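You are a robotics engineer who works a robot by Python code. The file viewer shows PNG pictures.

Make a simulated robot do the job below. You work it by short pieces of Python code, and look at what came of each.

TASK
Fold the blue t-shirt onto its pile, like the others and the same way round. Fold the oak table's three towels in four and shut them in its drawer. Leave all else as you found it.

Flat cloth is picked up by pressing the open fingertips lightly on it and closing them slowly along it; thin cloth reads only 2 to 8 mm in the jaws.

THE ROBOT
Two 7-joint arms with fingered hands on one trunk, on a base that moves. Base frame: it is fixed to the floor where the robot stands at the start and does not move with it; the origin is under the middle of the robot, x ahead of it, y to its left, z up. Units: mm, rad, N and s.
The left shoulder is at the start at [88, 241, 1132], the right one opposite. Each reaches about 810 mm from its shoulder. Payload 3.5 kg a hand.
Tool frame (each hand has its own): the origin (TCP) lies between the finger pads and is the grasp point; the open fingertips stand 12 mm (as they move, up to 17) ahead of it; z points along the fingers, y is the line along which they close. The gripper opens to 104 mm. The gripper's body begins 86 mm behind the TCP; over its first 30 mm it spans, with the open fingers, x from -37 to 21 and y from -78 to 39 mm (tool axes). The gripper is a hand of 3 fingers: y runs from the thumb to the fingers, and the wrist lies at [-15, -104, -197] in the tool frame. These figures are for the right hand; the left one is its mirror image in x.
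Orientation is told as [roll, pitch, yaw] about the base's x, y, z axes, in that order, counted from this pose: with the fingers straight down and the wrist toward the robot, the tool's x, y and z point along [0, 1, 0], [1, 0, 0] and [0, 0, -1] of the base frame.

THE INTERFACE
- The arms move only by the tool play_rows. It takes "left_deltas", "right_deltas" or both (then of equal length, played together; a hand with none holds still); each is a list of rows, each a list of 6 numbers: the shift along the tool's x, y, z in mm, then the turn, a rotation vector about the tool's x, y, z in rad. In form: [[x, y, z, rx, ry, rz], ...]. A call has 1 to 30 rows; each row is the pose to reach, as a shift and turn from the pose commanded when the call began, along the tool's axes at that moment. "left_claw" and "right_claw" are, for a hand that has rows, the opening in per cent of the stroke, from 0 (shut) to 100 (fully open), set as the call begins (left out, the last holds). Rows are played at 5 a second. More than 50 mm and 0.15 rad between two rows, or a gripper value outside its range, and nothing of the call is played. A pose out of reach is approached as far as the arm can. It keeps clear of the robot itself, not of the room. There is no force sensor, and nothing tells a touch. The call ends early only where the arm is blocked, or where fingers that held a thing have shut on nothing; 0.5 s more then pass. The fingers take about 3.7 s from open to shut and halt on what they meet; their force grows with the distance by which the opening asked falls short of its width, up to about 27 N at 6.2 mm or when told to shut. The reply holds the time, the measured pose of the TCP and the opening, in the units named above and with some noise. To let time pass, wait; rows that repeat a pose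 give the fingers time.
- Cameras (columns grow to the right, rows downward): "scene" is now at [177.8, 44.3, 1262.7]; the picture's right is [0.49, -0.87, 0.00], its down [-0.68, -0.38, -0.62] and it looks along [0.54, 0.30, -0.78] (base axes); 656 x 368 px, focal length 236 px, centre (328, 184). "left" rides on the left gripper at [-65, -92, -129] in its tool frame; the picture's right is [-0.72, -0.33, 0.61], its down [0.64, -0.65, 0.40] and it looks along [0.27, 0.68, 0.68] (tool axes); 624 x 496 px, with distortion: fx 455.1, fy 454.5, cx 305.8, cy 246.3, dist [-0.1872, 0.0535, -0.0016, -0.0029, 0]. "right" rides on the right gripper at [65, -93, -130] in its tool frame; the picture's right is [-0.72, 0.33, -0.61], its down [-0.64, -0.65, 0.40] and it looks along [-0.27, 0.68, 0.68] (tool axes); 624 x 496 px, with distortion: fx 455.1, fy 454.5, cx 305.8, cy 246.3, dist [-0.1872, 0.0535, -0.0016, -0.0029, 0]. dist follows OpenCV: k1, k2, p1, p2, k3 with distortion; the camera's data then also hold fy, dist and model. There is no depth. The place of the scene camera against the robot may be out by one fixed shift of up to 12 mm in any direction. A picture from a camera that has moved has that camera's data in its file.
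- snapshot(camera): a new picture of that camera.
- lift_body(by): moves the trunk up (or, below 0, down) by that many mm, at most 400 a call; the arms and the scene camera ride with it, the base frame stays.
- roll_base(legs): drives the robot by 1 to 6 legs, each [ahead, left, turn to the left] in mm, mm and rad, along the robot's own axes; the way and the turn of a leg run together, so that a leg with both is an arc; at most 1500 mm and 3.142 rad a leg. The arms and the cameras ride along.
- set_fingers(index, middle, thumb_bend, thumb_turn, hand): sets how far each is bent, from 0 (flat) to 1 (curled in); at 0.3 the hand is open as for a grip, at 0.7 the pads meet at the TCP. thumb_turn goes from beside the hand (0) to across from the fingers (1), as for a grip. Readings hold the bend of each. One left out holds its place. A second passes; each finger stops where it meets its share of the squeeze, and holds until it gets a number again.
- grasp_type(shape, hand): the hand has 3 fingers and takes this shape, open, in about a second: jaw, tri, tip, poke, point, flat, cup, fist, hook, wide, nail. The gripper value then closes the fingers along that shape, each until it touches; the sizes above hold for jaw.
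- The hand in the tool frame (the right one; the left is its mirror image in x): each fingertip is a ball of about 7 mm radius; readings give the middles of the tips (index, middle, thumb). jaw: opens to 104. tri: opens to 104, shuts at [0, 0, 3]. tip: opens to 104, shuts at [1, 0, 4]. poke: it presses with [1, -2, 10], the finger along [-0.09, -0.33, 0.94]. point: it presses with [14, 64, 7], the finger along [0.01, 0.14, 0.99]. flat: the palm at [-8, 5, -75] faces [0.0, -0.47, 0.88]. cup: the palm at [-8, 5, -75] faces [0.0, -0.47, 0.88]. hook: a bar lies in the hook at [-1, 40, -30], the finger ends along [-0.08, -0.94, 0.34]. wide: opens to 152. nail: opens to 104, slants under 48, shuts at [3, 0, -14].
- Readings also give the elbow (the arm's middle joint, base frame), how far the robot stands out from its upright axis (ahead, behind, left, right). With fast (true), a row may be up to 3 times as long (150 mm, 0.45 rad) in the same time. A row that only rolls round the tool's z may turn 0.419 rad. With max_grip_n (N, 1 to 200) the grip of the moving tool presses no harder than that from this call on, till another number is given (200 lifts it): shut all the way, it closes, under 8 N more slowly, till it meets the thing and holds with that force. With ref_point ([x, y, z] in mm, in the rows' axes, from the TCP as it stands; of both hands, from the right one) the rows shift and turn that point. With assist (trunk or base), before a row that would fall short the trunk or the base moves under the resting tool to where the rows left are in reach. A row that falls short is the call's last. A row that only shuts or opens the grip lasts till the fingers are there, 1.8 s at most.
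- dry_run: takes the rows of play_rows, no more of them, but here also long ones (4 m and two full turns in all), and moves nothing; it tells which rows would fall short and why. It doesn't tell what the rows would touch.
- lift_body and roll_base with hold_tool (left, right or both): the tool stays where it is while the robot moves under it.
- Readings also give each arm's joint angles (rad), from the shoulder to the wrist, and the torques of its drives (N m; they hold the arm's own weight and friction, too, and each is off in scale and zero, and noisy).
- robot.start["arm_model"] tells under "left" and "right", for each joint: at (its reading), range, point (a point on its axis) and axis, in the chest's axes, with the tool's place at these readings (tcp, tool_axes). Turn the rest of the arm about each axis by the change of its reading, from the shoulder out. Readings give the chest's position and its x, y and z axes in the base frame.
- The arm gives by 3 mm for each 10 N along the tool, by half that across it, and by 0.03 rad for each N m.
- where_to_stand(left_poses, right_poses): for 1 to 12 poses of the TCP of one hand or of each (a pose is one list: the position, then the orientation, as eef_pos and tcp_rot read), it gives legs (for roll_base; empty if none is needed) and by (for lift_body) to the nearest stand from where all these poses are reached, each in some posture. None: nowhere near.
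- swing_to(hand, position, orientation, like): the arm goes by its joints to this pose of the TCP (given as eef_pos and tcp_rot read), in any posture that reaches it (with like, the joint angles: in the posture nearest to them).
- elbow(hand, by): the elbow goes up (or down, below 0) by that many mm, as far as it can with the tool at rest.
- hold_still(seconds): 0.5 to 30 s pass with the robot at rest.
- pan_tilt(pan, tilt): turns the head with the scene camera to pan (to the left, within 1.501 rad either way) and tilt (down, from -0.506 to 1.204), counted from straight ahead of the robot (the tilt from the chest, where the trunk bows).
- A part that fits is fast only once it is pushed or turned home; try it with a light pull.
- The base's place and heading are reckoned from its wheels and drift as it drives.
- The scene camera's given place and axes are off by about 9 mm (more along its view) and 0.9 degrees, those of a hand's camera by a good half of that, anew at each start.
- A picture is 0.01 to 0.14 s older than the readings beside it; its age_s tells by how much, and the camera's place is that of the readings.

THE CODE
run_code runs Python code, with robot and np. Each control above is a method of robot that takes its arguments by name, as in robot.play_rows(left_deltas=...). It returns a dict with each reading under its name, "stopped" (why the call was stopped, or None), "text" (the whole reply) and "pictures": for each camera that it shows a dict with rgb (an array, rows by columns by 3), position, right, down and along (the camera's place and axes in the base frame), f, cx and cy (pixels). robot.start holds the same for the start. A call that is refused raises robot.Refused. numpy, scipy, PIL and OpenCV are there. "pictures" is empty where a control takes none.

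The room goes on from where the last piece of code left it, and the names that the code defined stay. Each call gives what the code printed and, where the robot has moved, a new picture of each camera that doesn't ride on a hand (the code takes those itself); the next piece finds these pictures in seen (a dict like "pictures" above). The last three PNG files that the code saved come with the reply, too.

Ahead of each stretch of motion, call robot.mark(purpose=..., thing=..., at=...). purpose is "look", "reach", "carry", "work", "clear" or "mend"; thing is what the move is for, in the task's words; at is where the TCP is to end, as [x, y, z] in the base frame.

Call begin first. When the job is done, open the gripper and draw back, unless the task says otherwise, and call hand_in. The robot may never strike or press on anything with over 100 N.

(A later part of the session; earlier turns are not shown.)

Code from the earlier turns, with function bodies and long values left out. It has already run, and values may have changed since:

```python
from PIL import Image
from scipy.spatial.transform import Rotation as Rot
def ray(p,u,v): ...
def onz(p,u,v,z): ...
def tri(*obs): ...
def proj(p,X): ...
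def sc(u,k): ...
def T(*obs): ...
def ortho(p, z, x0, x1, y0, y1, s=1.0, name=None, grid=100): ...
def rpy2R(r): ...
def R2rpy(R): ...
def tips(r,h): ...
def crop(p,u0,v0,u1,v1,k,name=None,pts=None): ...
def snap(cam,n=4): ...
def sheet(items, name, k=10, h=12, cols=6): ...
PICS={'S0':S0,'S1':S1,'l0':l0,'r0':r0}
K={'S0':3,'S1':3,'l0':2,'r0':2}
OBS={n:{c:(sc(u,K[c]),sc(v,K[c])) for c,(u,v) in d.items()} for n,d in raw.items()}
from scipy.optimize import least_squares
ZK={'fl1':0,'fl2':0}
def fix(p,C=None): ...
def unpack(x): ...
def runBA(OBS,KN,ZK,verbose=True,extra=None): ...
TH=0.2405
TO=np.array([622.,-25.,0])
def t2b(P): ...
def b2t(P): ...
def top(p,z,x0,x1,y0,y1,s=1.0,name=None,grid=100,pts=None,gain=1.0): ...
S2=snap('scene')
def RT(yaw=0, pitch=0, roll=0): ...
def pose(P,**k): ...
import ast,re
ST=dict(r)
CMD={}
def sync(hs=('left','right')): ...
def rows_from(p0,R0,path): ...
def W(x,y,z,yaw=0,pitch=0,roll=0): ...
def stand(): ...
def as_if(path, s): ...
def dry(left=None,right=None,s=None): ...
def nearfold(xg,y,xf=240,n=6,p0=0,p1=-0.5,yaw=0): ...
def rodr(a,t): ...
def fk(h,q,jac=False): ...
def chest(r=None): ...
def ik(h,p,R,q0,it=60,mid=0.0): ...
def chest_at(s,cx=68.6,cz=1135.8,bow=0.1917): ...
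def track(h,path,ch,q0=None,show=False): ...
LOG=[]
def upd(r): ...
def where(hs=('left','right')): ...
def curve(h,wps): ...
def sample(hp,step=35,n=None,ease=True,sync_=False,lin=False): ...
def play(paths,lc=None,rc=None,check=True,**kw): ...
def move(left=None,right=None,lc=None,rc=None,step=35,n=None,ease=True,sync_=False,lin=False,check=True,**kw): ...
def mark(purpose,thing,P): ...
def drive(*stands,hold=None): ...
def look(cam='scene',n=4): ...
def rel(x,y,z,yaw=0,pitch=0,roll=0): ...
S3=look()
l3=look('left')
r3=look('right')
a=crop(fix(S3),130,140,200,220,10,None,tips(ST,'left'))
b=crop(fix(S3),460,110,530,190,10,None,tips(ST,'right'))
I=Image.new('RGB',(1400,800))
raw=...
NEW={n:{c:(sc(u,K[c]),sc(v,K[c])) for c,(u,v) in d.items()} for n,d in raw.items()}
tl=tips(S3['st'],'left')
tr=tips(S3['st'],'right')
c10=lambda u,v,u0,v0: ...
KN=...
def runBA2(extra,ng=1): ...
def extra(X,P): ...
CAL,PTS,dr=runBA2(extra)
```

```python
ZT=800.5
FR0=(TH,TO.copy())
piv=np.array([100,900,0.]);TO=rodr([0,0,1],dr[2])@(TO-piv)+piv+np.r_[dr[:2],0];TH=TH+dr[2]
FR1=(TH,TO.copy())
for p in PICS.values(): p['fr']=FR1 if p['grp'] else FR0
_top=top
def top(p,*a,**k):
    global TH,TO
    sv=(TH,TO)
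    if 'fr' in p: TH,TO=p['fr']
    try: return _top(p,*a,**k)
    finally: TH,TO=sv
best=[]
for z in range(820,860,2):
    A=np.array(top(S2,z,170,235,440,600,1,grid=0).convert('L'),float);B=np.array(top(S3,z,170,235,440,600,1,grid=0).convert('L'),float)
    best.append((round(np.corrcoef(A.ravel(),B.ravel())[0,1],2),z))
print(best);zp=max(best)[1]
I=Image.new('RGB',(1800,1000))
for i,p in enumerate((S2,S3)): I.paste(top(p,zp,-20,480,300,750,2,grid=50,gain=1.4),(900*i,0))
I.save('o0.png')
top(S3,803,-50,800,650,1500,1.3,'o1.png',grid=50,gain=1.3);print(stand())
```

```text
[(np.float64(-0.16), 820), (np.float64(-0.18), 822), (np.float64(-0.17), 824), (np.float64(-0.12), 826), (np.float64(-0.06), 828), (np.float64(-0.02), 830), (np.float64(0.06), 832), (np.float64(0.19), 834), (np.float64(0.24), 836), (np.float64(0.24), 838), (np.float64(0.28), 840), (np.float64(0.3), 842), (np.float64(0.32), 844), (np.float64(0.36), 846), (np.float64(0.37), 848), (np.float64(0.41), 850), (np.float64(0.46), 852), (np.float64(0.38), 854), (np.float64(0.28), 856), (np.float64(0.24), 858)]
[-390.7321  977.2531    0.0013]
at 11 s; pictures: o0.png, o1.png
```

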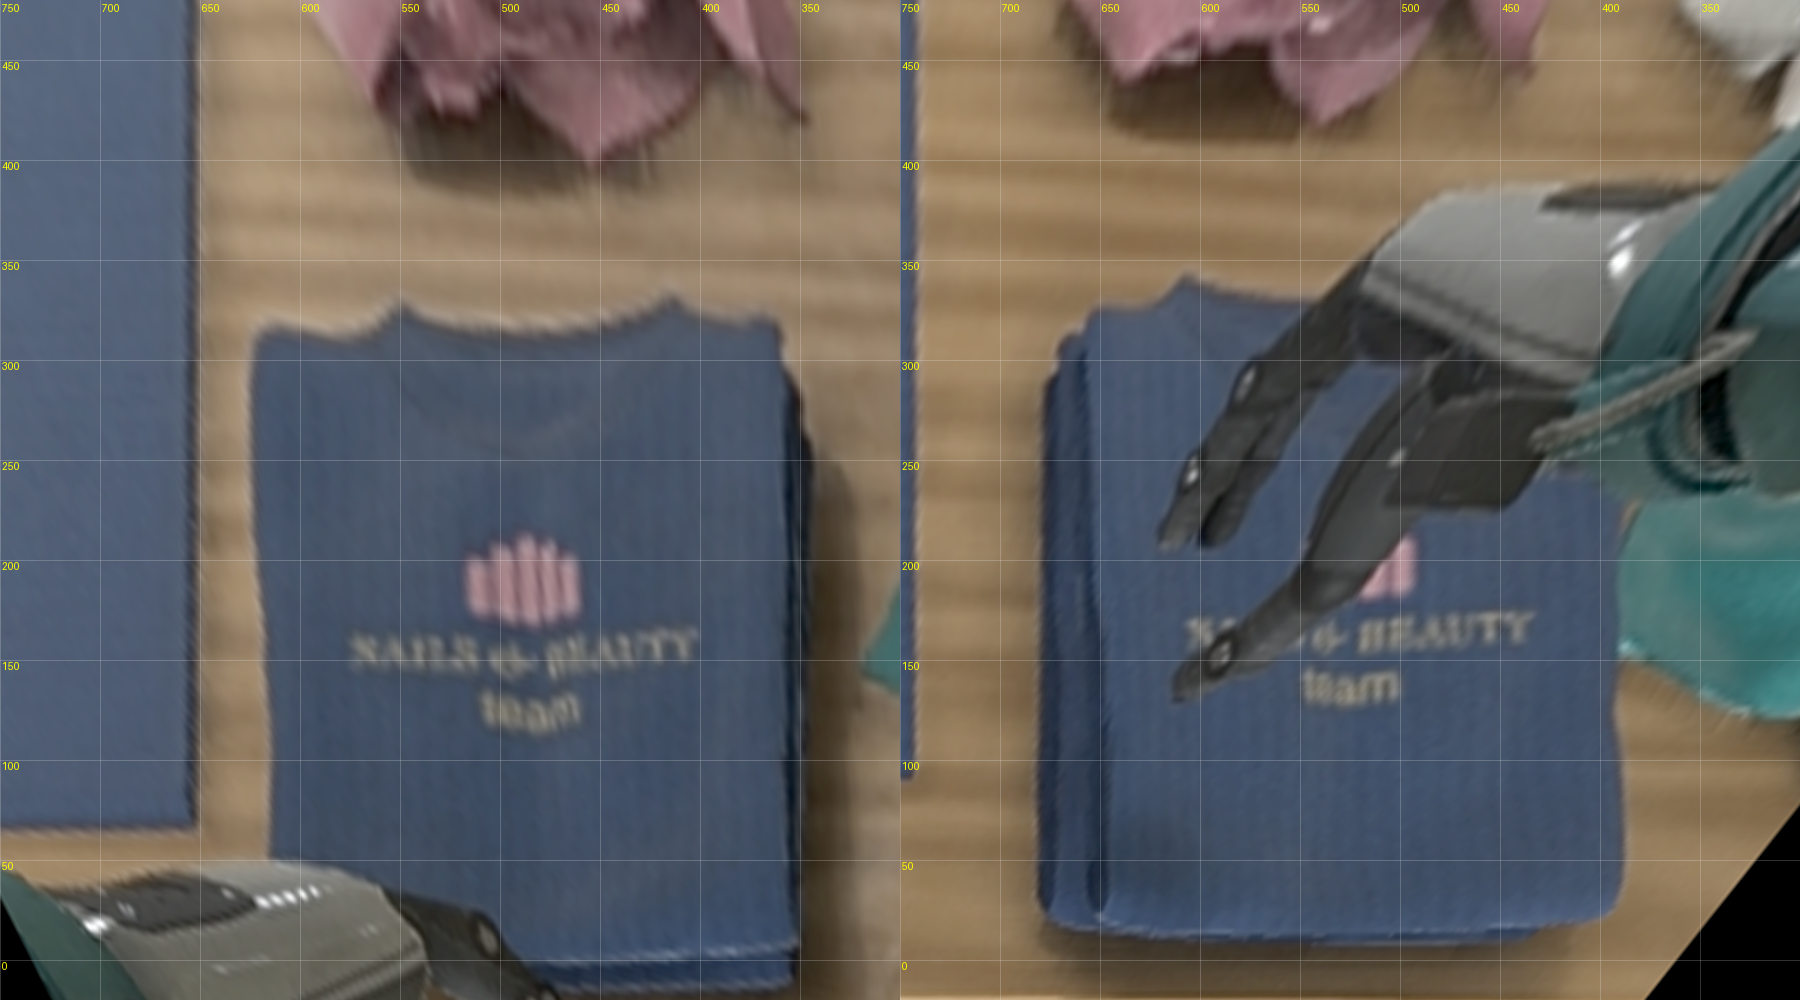

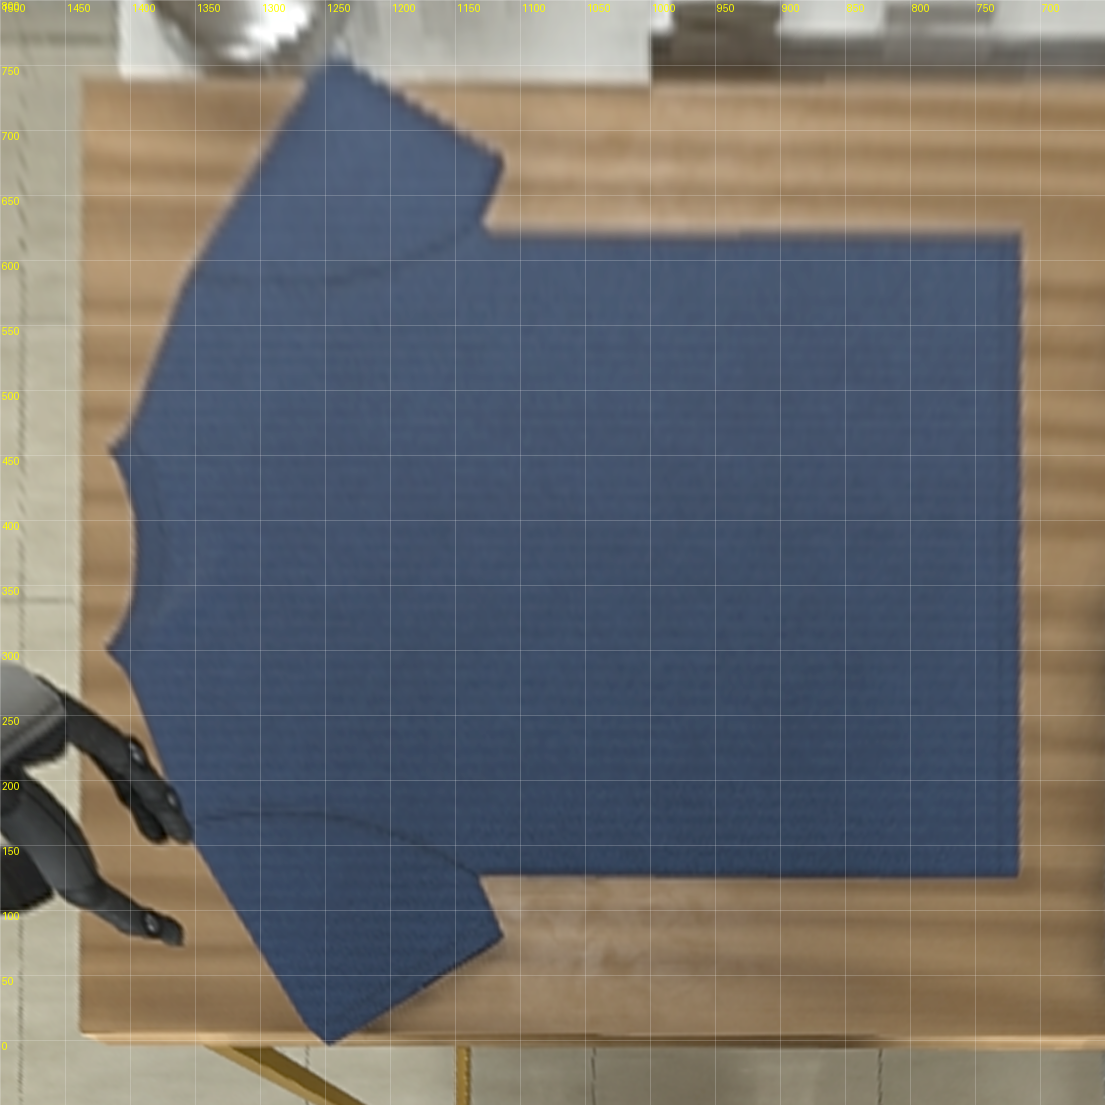

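```python
_look=look
def look(cam='scene',n=4):
    p=_look(cam,n);p['fr']=(TH,TO.copy());return p
def upd(r):
    for k,v in r.items():
        if k not in('pictures','text','stopped'): ST[k]=v
    LOG.append({k:v for k,v in r.items() if k not in('pictures','text')})
    if r.get('stopped'): print('STOPPED:',r['stopped'])
    extra=[l for l in r['text'].split('\n') if not re.match(r'(time|left_|right_|trunk travel|robot x|stands out|chest |head pan|(left|right) joints allow)',l)]
    if extra: print('MSG:',extra)
    return r
def hands(name='h.png',k=1.5,gain=1.3):
    global HL,HR
    HL=look('left',2);HR=look('right',2);w,h=int(624*k),int(496*k);I=Image.new('RGB',(2*w,h))
    for i,p in enumerate((HL,HR)): I.paste(Image.fromarray((255*(p['rgb']/255.)**(1/gain)).astype(np.uint8)).resize((w,h),Image.BICUBIC),(i*w,0))
    I.save(name)
mark('reach','blue t-shirt',[40,1238,812])
move([W(40,1245,850),W(40,1238,818)],[W(150,728,870),W(158,738,818)],lc=35,rc=35,step=25)
where();print(ST['left_fingertips'],ST['right_fingertips'],ST['left_joint torques'],ST['right_joint torques'])
hands()
print(b2t(tips(ST,'left')),b2t(tips(ST,'right')))
```

```text
left tcp [  39.8 1238.7  817.4] err [-0.2  0.7 -0.6] rot err [ 0.002 -0.    -0.003] gap 35.9 tipz [813.3 813.4 814.7] q [ 0.25  0.73 -0.26  2.38  0.4  -1.55  0.66]
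right tcp [158.2 739.2 817.7] err [ 0.2  1.2 -0.3] rot err [ 0.002 -0.    -0.003] gap 37.4 tipz [814.1 814.3 815.9] q [ 0.92  0.84 -0.89  1.94  0.58 -1.32  0.89]
[[-5.7, 25.3, 4.0], [10.8, 24.9, 4.0], [0.5, -25.9, 2.8]] [[6.1, 25.5, 3.5], [-11.0, 24.9, 3.4], [-0.4, -26.3, 1.9]] [6.05, 6.6, 2.45, 2.79, -0.18, 0.58, 0.11] [10.14, 2.84, 4.99, 2.58, -0.48, 0.45, 0.09]
[[  65.1092 1233.0409  813.3494]
 [  64.6553 1249.5395  813.3502]
 [  13.8917 1239.0735  814.6518]] [[183.6701 745.408  814.149 ]
 [183.1262 728.3062 814.2502]
 [131.895  738.7388 815.8526]]
at 13 s; pictures: scene, h.png
```

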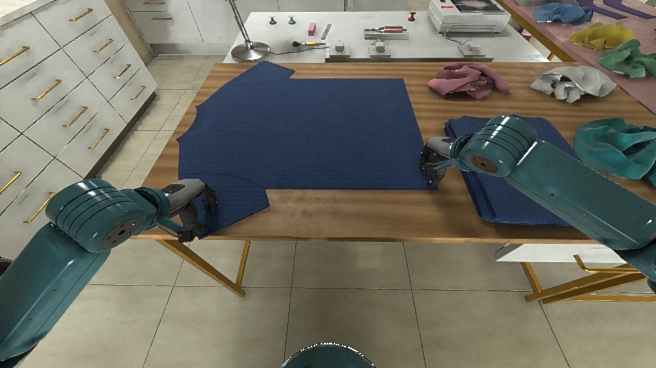

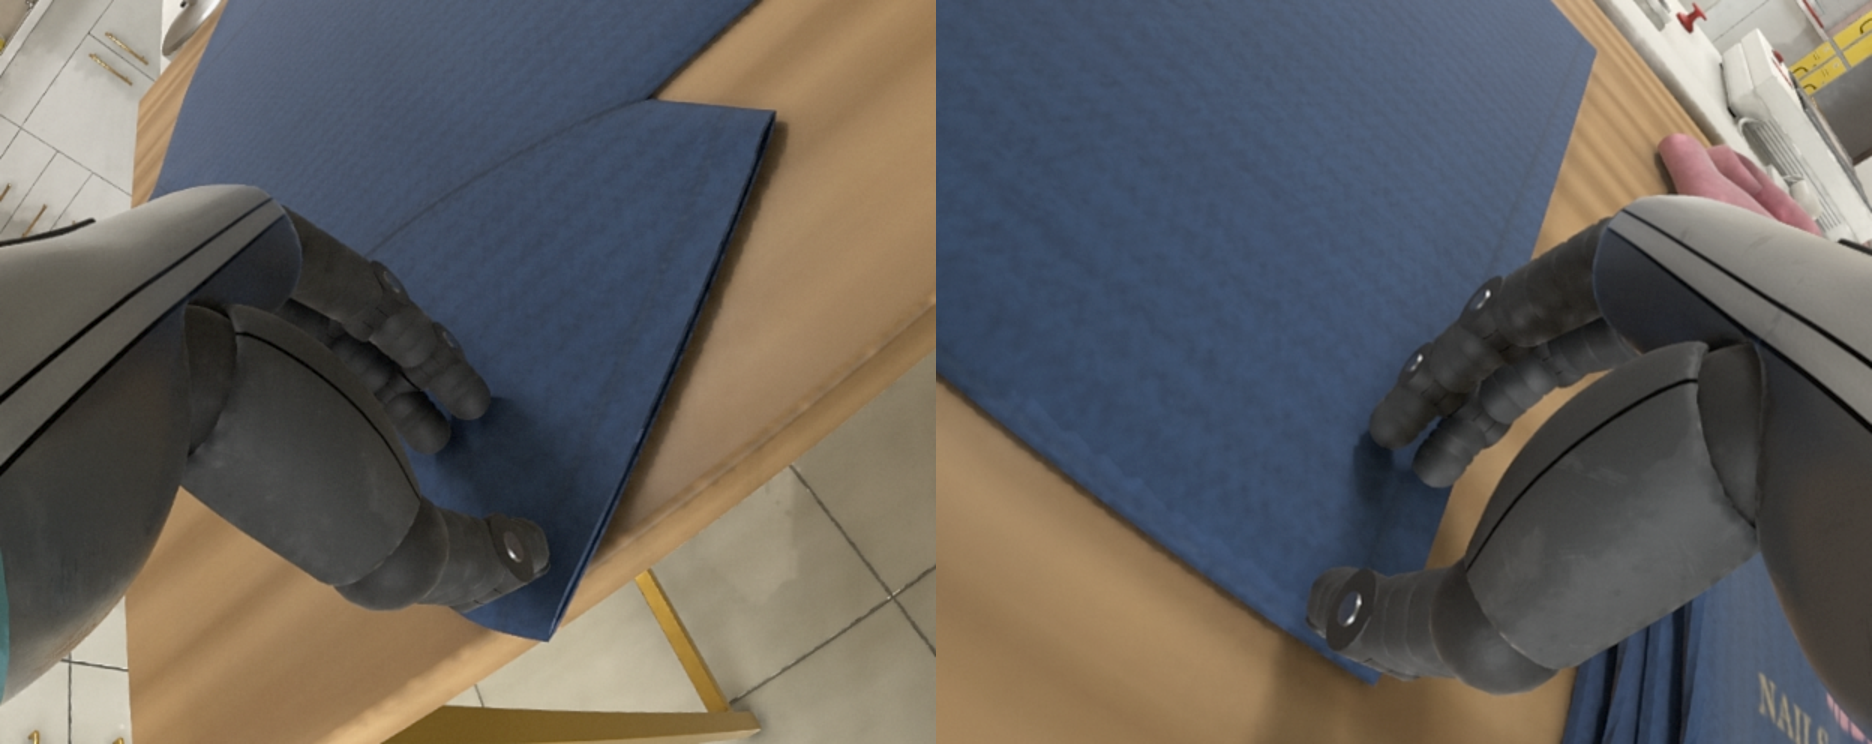

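```python
def force(h,r1,r0):
    c,Rc=chest(r1);J=fk(h,r1[h+'_joint angles'],True)[2][:3]/1000
    dt=np.array(r1[h+'_joint torques'])-np.array(r0[h+'_joint torques'])
    return Rot.from_euler('z',-TH).apply(Rc@np.linalg.lstsq(J.T,dt,rcond=None)[0])
def shift(h,d): return (CMD[h][0]+t2b(d)-TO,CMD[h][1])
base=dict(ST)
for z in (814.5,812):
    move([W(40,1238,z)],[W(158,738,z)],n=1,check=False)
    where();print([force(h,ST,base).round(1) for h in('left','right')],ST['left_fingertips'],ST['right_fingertips'])
```

```text
left tcp [  39.9 1238.9  814.5] err [-0.1  0.9  0. ] rot err [ 0.002  0.002 -0.003] gap 35.9 tipz [810.4 810.5 811.8] q [ 0.24  0.73 -0.26  2.38  0.4  -1.54  0.66]
right tcp [158.1 738.2 814.7] err [0.1 0.2 0.2] rot err [ 0.002 -0.    -0.003] gap 37.4 tipz [811.1 811.3 812.9] q [ 0.91  0.84 -0.89  1.94  0.58 -1.31  0.89]
[array([ 1.1, -1.8, -1.1]), array([ 1.5,  0.6, -1. ])] [[-5.7, 25.3, 4.0], [10.8, 24.9, 4.0], [0.5, -25.9, 2.8]] [[6.1, 25.5, 3.5], [-11.0, 24.9, 3.4], [-0.4, -26.3, 1.9]]
left tcp [  40.2 1239.   813.5] err [0.2 1.  1.5] rot err [-0.002  0.002 -0.003] gap 36.3 tipz [809.5 809.6 810.6] q [ 0.23  0.73 -0.26  2.38  0.39 -1.53  0.66]
right tcp [158.2 738.3 813.4] err [0.2 0.3 1.4] rot err [ 0.     0.    -0.003] gap 37.4 tipz [809.9 810.  811.5] q [ 0.91  0.84 -0.89  1.94  0.57 -1.31  0.89]
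[array([-0.5, -1.3, -3.5]), array([ 2.2,  0.2, -3.7])] [[-5.7, 25.3, 4.0], [10.8, 24.9, 4.0], [0.5, -25.9, 2.8]] [[6.1, 25.5, 3.5], [-11.0, 24.9, 3.4], [-0.4, -26.3, 1.9]]
at 14 s; pictures: scene
```

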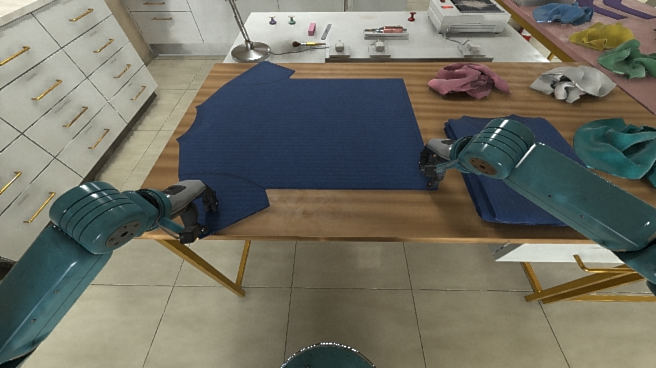

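```python
move([W(40,1238,811.3,pitch=.03)],[W(158,738,811,pitch=.04)],n=1,check=False);where()
xs=[2.7,5.4,8.1,10.8,13.5,16,16,16]
play({'left':[W(40+d,1238,811.3,pitch=.03) for d in xs],'right':[W(158+d,738,811,pitch=.04) for d in xs]},lc=0,rc=0,check=False)
where();print([force(h,ST,base).round(1) for h in('left','right')],ST['left_fingertips'],ST['right_fingertips'])
hands()
```

```text
left tcp [  40.1 1238.9  814.1] err [0.1 0.9 2.8] rot err [-0.001  0.    -0.005] gap 34.7 tipz [810.9 810.9 810.7] q [ 0.21  0.74 -0.26  2.39  0.36 -1.5   0.67]
right tcp [158.3 738.8 813.5] err [0.3 0.8 2.5] rot err [-0.002  0.    -0.003] gap 36.7 tipz [811.1 810.5 809.1] q [ 0.88  0.85 -0.89  1.96  0.52 -1.28  0.92]
left tcp [  56.  1238.1  813.5] err [0.  0.1 2.2] rot err [-0.001  0.    -0.003] gap 0.0 tipz [809.8 810.  810.4] q [ 0.26  0.71 -0.28  2.34  0.37 -1.5   0.65]
right tcp [174.1 739.2 814. ] err [0.1 1.2 3. ] rot err [-0.004 -0.002 -0.003] gap 0.0 tipz [811.7 808.9 809.6] q [ 0.91  0.82 -0.89  1.9   0.53 -1.27  0.88]
[array([ 0.6, -1.1, -4.5]), array([ 1. , -0.4, -4.9])] [[-5.6, 2.8, 3.8], [10.2, 3.3, 3.6], [0.8, -9.1, 2.8]] [[6.0, 2.1, 2.4], [-10.6, 2.1, 5.2], [0.0, -10.4, 3.9]]
at 17 s; pictures: scene, h.png
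```

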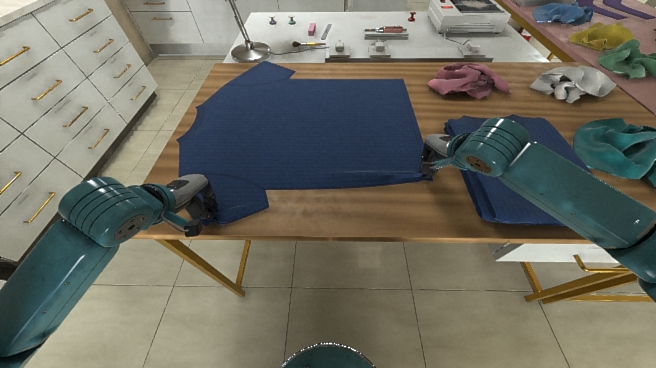

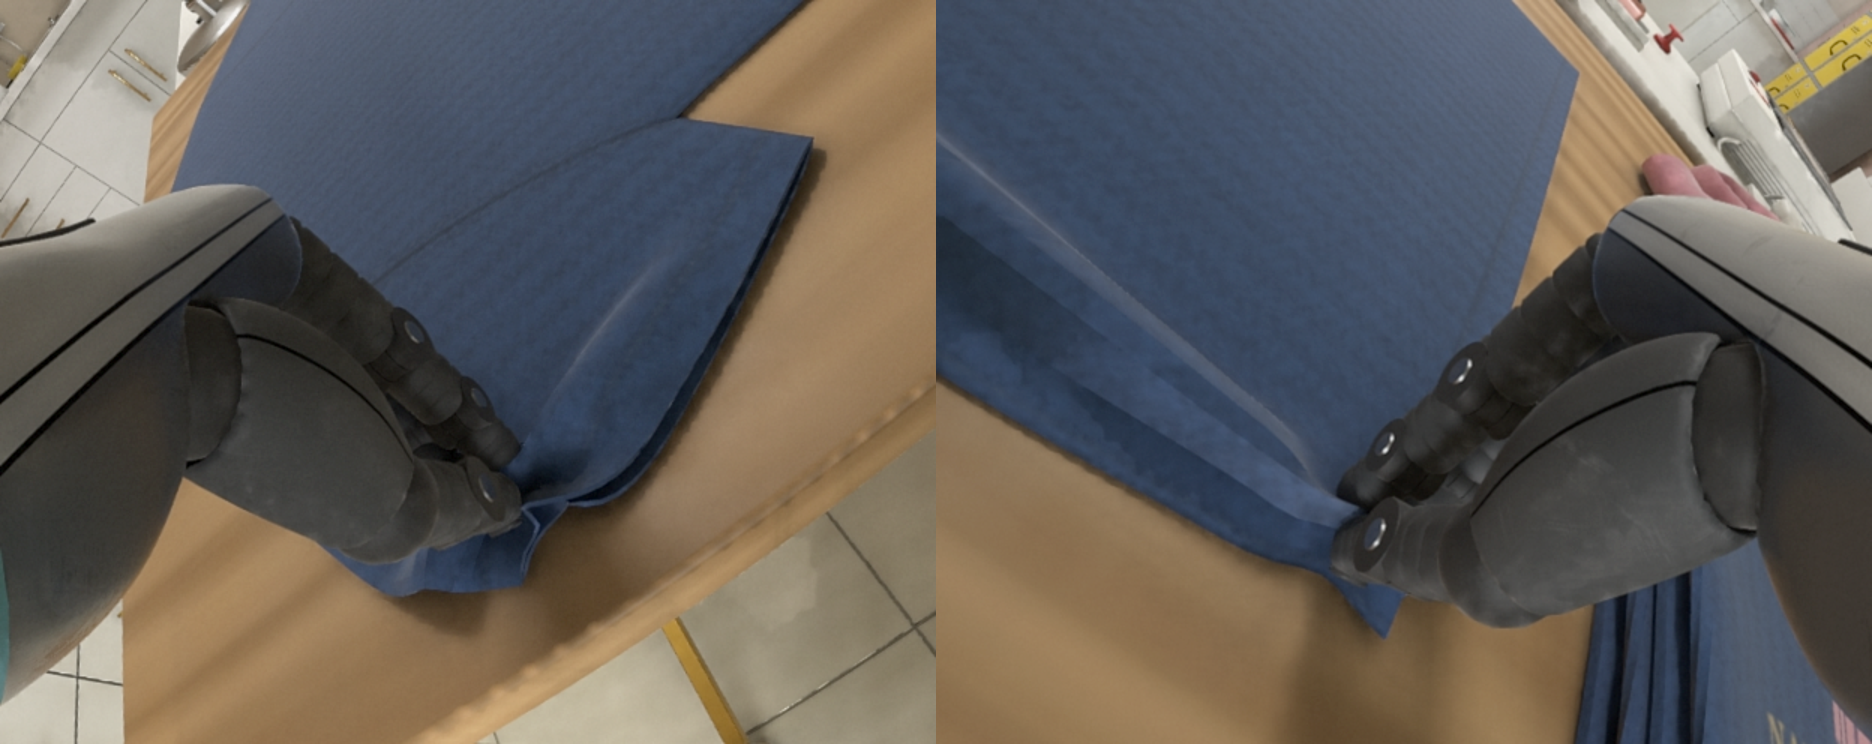

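```python
mark('work','blue t-shirt',[150,1238,935])
move([W(62,1238,845,pitch=.02),W(95,1238,895,pitch=0),W(150,1238,935,pitch=-.1)],[W(176,738,824,pitch=.02),W(186,738,840,pitch=0),W(203,738,852,pitch=-.1)],step=20,sync_=True)
where();hands()
```

```text
left tcp [ 150.7 1239.2  934.9] err [ 0.7  1.2 -0.1] rot err [-0.002  0.003 -0.001] gap 0.0 tipz [930.8 931.3 933. ] q [ 0.98  0.66 -0.46  1.96  0.72 -1.82  0.61]
right tcp [203.6 738.8 851.7] err [ 0.6  0.8 -0.3] rot err [-0.001 -0.003 -0.005] gap 0.0 tipz [847.9 847.5 848.8] q [ 1.12  0.72 -0.89  1.69  0.75 -1.41  0.73]
at 20 s; pictures: scene, h.png
```

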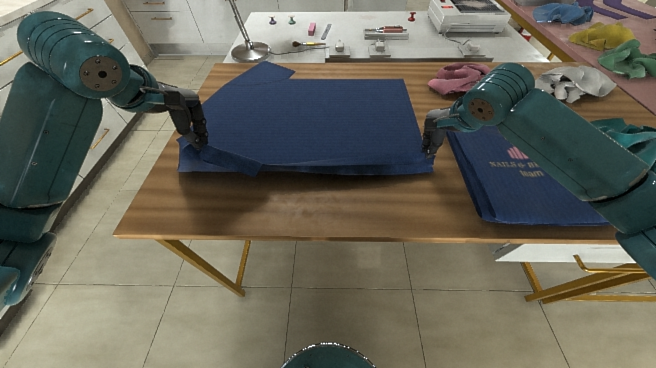

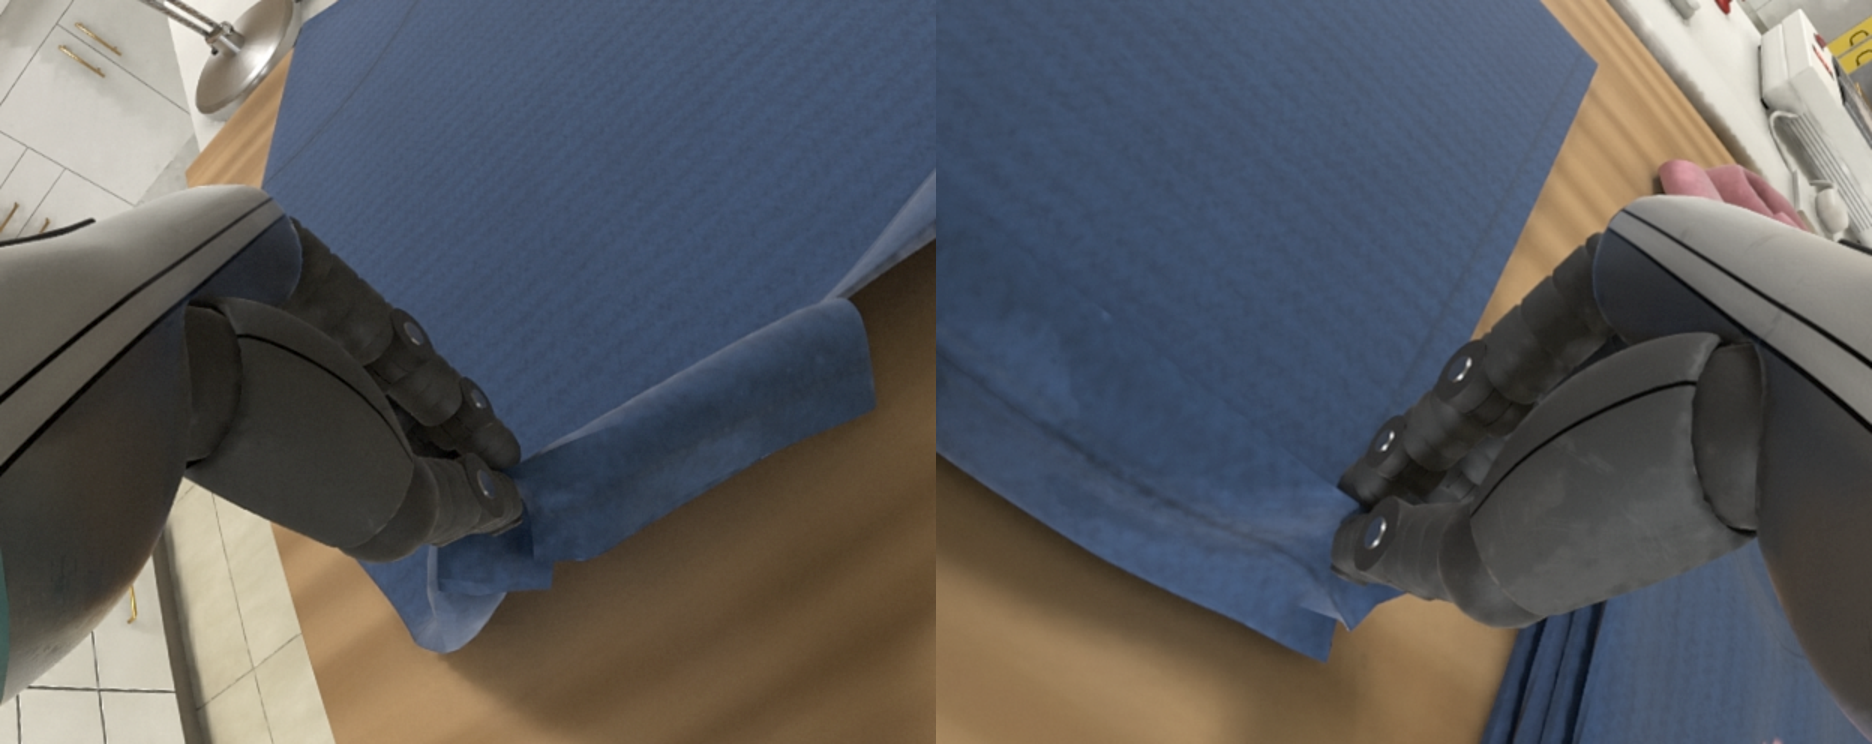

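```python
def view(name='v.png',box=(100,20,560,260),k=4,gain=1.3,p=None):
    global SC
    SC=p or look();q=dict(SC);q['rgb']=(255*(SC['rgb']/255.)**(1/gain)).astype(np.uint8);crop(q,*box,k,name)
view();top(SC,803,-50,800,650,1500,1.3,'o1.png',grid=50,gain=1.3)
q=dict(HR);q['rgb']=(255*(HR['rgb']/255.)**(1/1.6)).astype(np.uint8);crop(q,100,250,400,496,4,'c0.png')
```

```text
at 20 s; pictures: v.png, o1.png, c0.png
```

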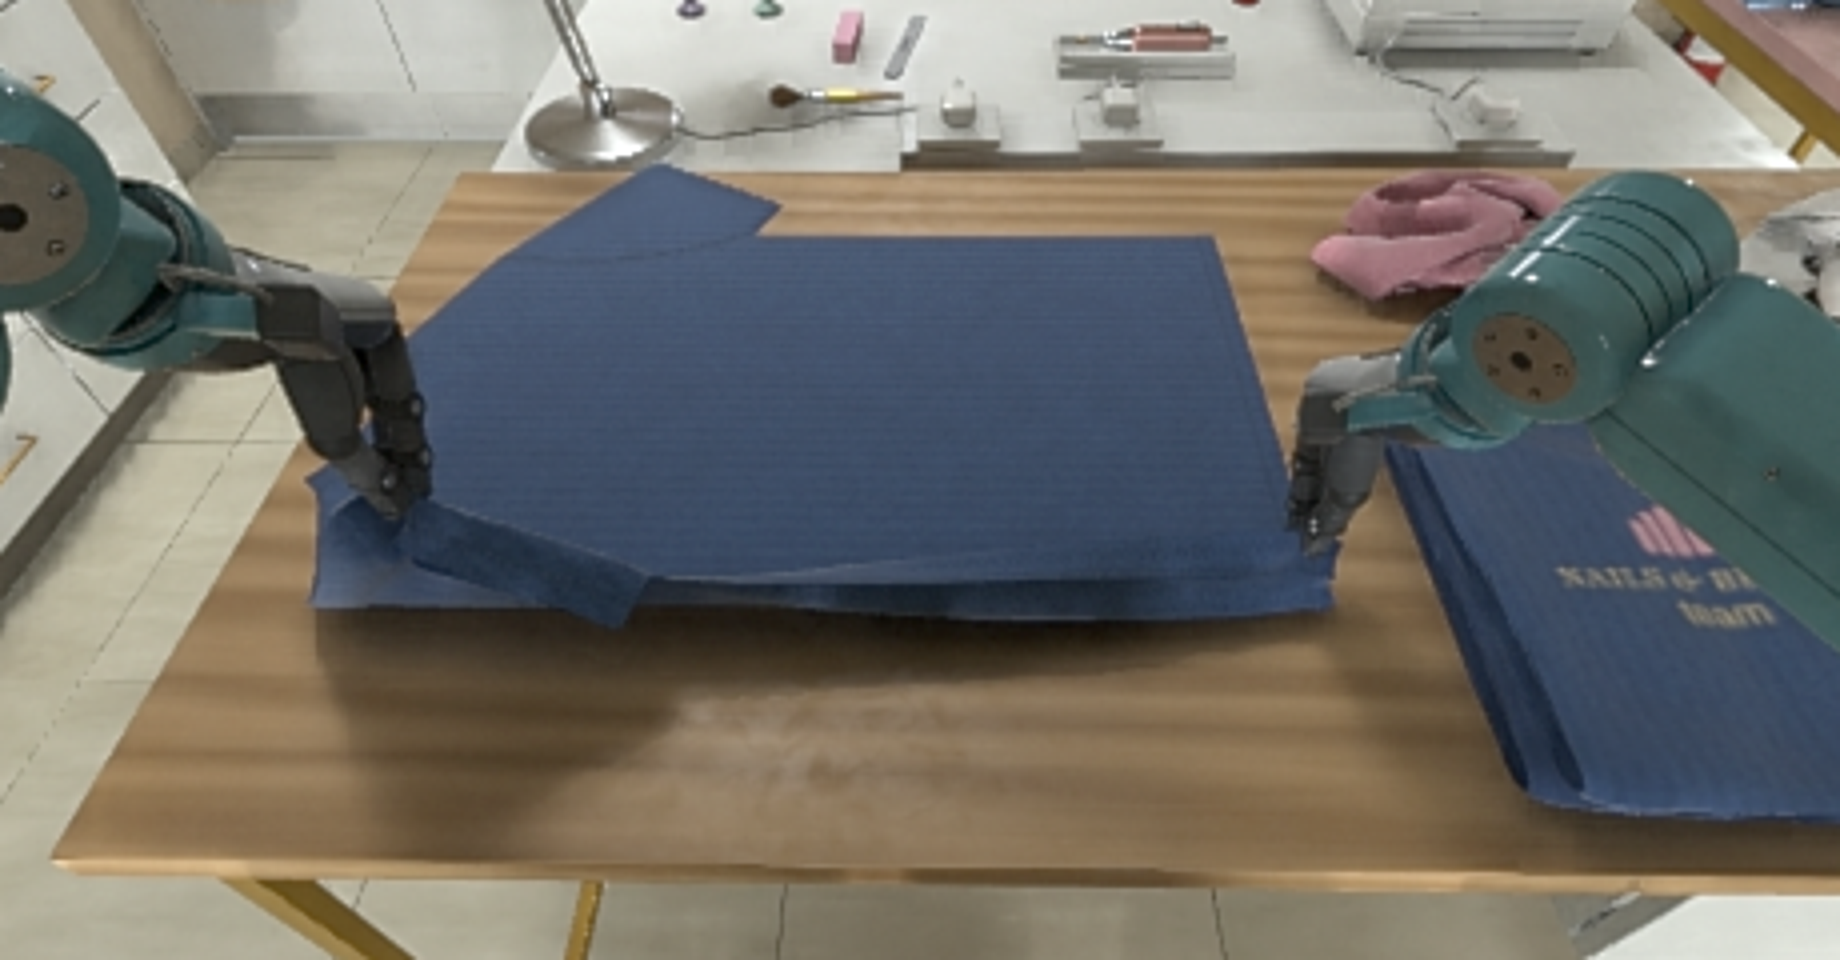

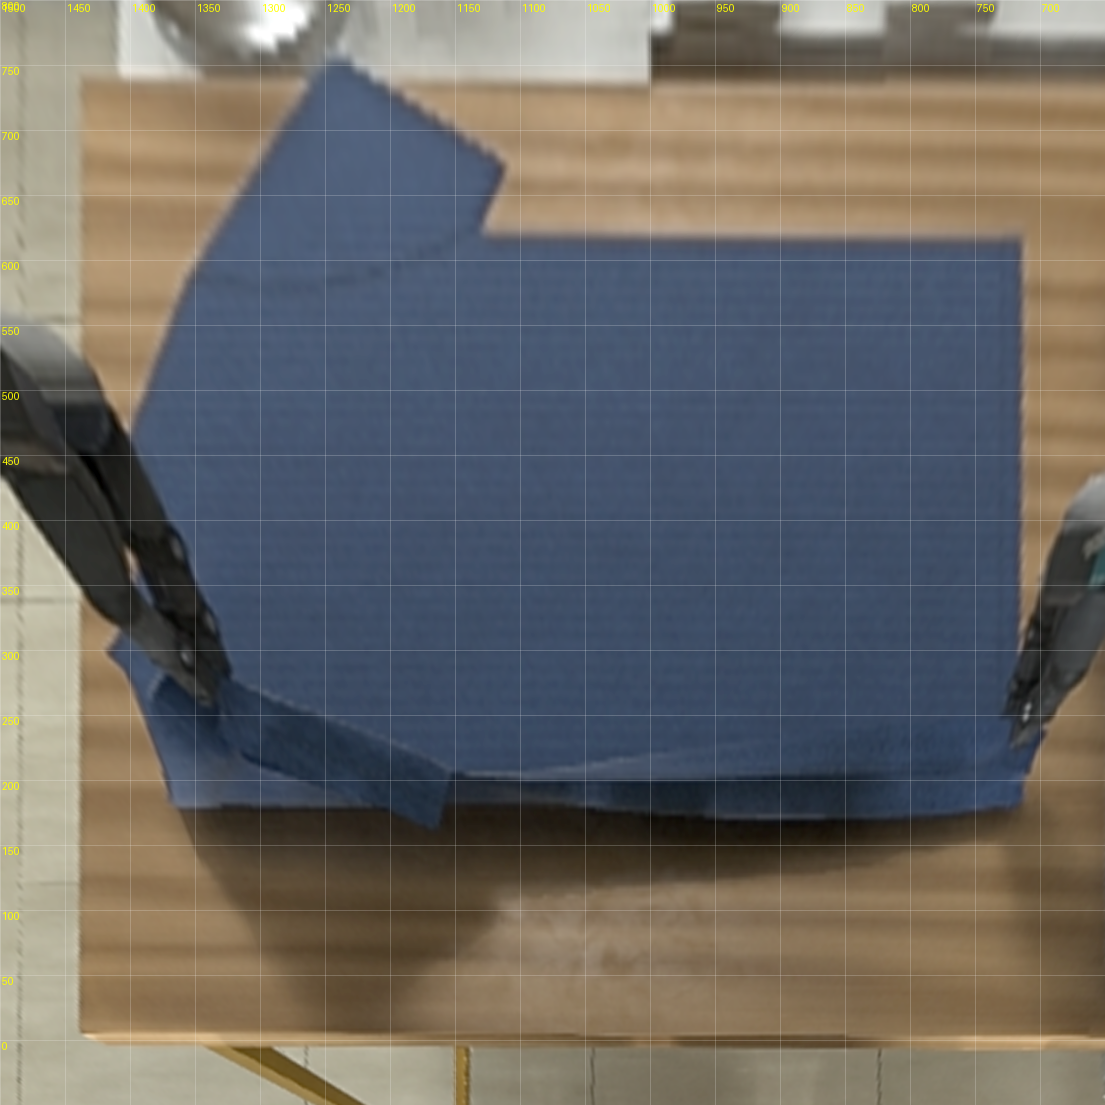

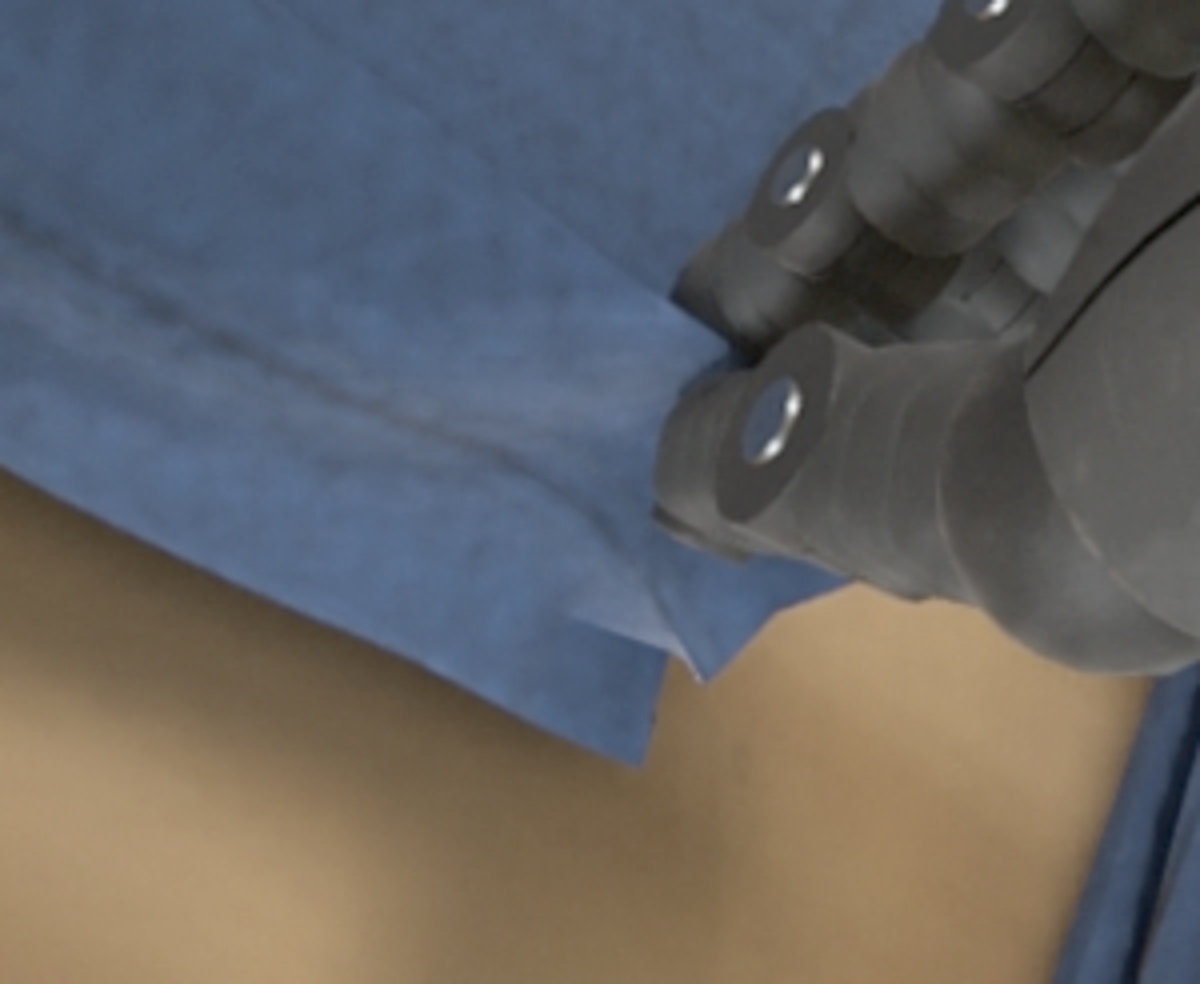

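```python
mark('work','blue t-shirt',[340,1238,935])
s=stand();drive((s[0]+50,s[1],s[2]));where()
drive((s[0]+185,s[1],s[2]),hold='right');where()
view(box=(60,0,620,300),k=3);top(SC,803,-50,800,650,1500,1.3,'o1.png',grid=50,gain=1.3);hands()
```

```text
stand [-340.32   981.353   -0.002]
left tcp [ 199.5 1239.6  934. ] err [0. 0. 0.] rot err [0. 0. 0.] gap 0.0 tipz [929.9 930.3 932.1] q [ 0.98  0.66 -0.46  1.96  0.72 -1.82  0.61]
right tcp [253.  739.6 851.8] err [0. 0. 0.] rot err [0. 0. 0.] gap 0.0 tipz [848.  847.6 848.9] q [ 1.12  0.72 -0.89  1.7   0.75 -1.41  0.73]
stand [-199.385  970.85     0.013]
left tcp [ 335.5 1241.5  934.1] err [0. 0. 0.] rot err [0. 0. 0.] gap 0.0 tipz [930.  930.4 932.2] q [ 0.98  0.66 -0.46  1.96  0.72 -1.82  0.61]
right tcp [258.  742.5 851.9] err [5.  2.9 0.1] rot err [-0.001 -0.001 -0.008] gap 0.0 tipz [848.1 847.7 849. ] q [ 0.88  0.99 -0.83  2.28  0.72 -1.53  1.02]
at 26 s; pictures: scene, v.png, o1.png, h.png
```

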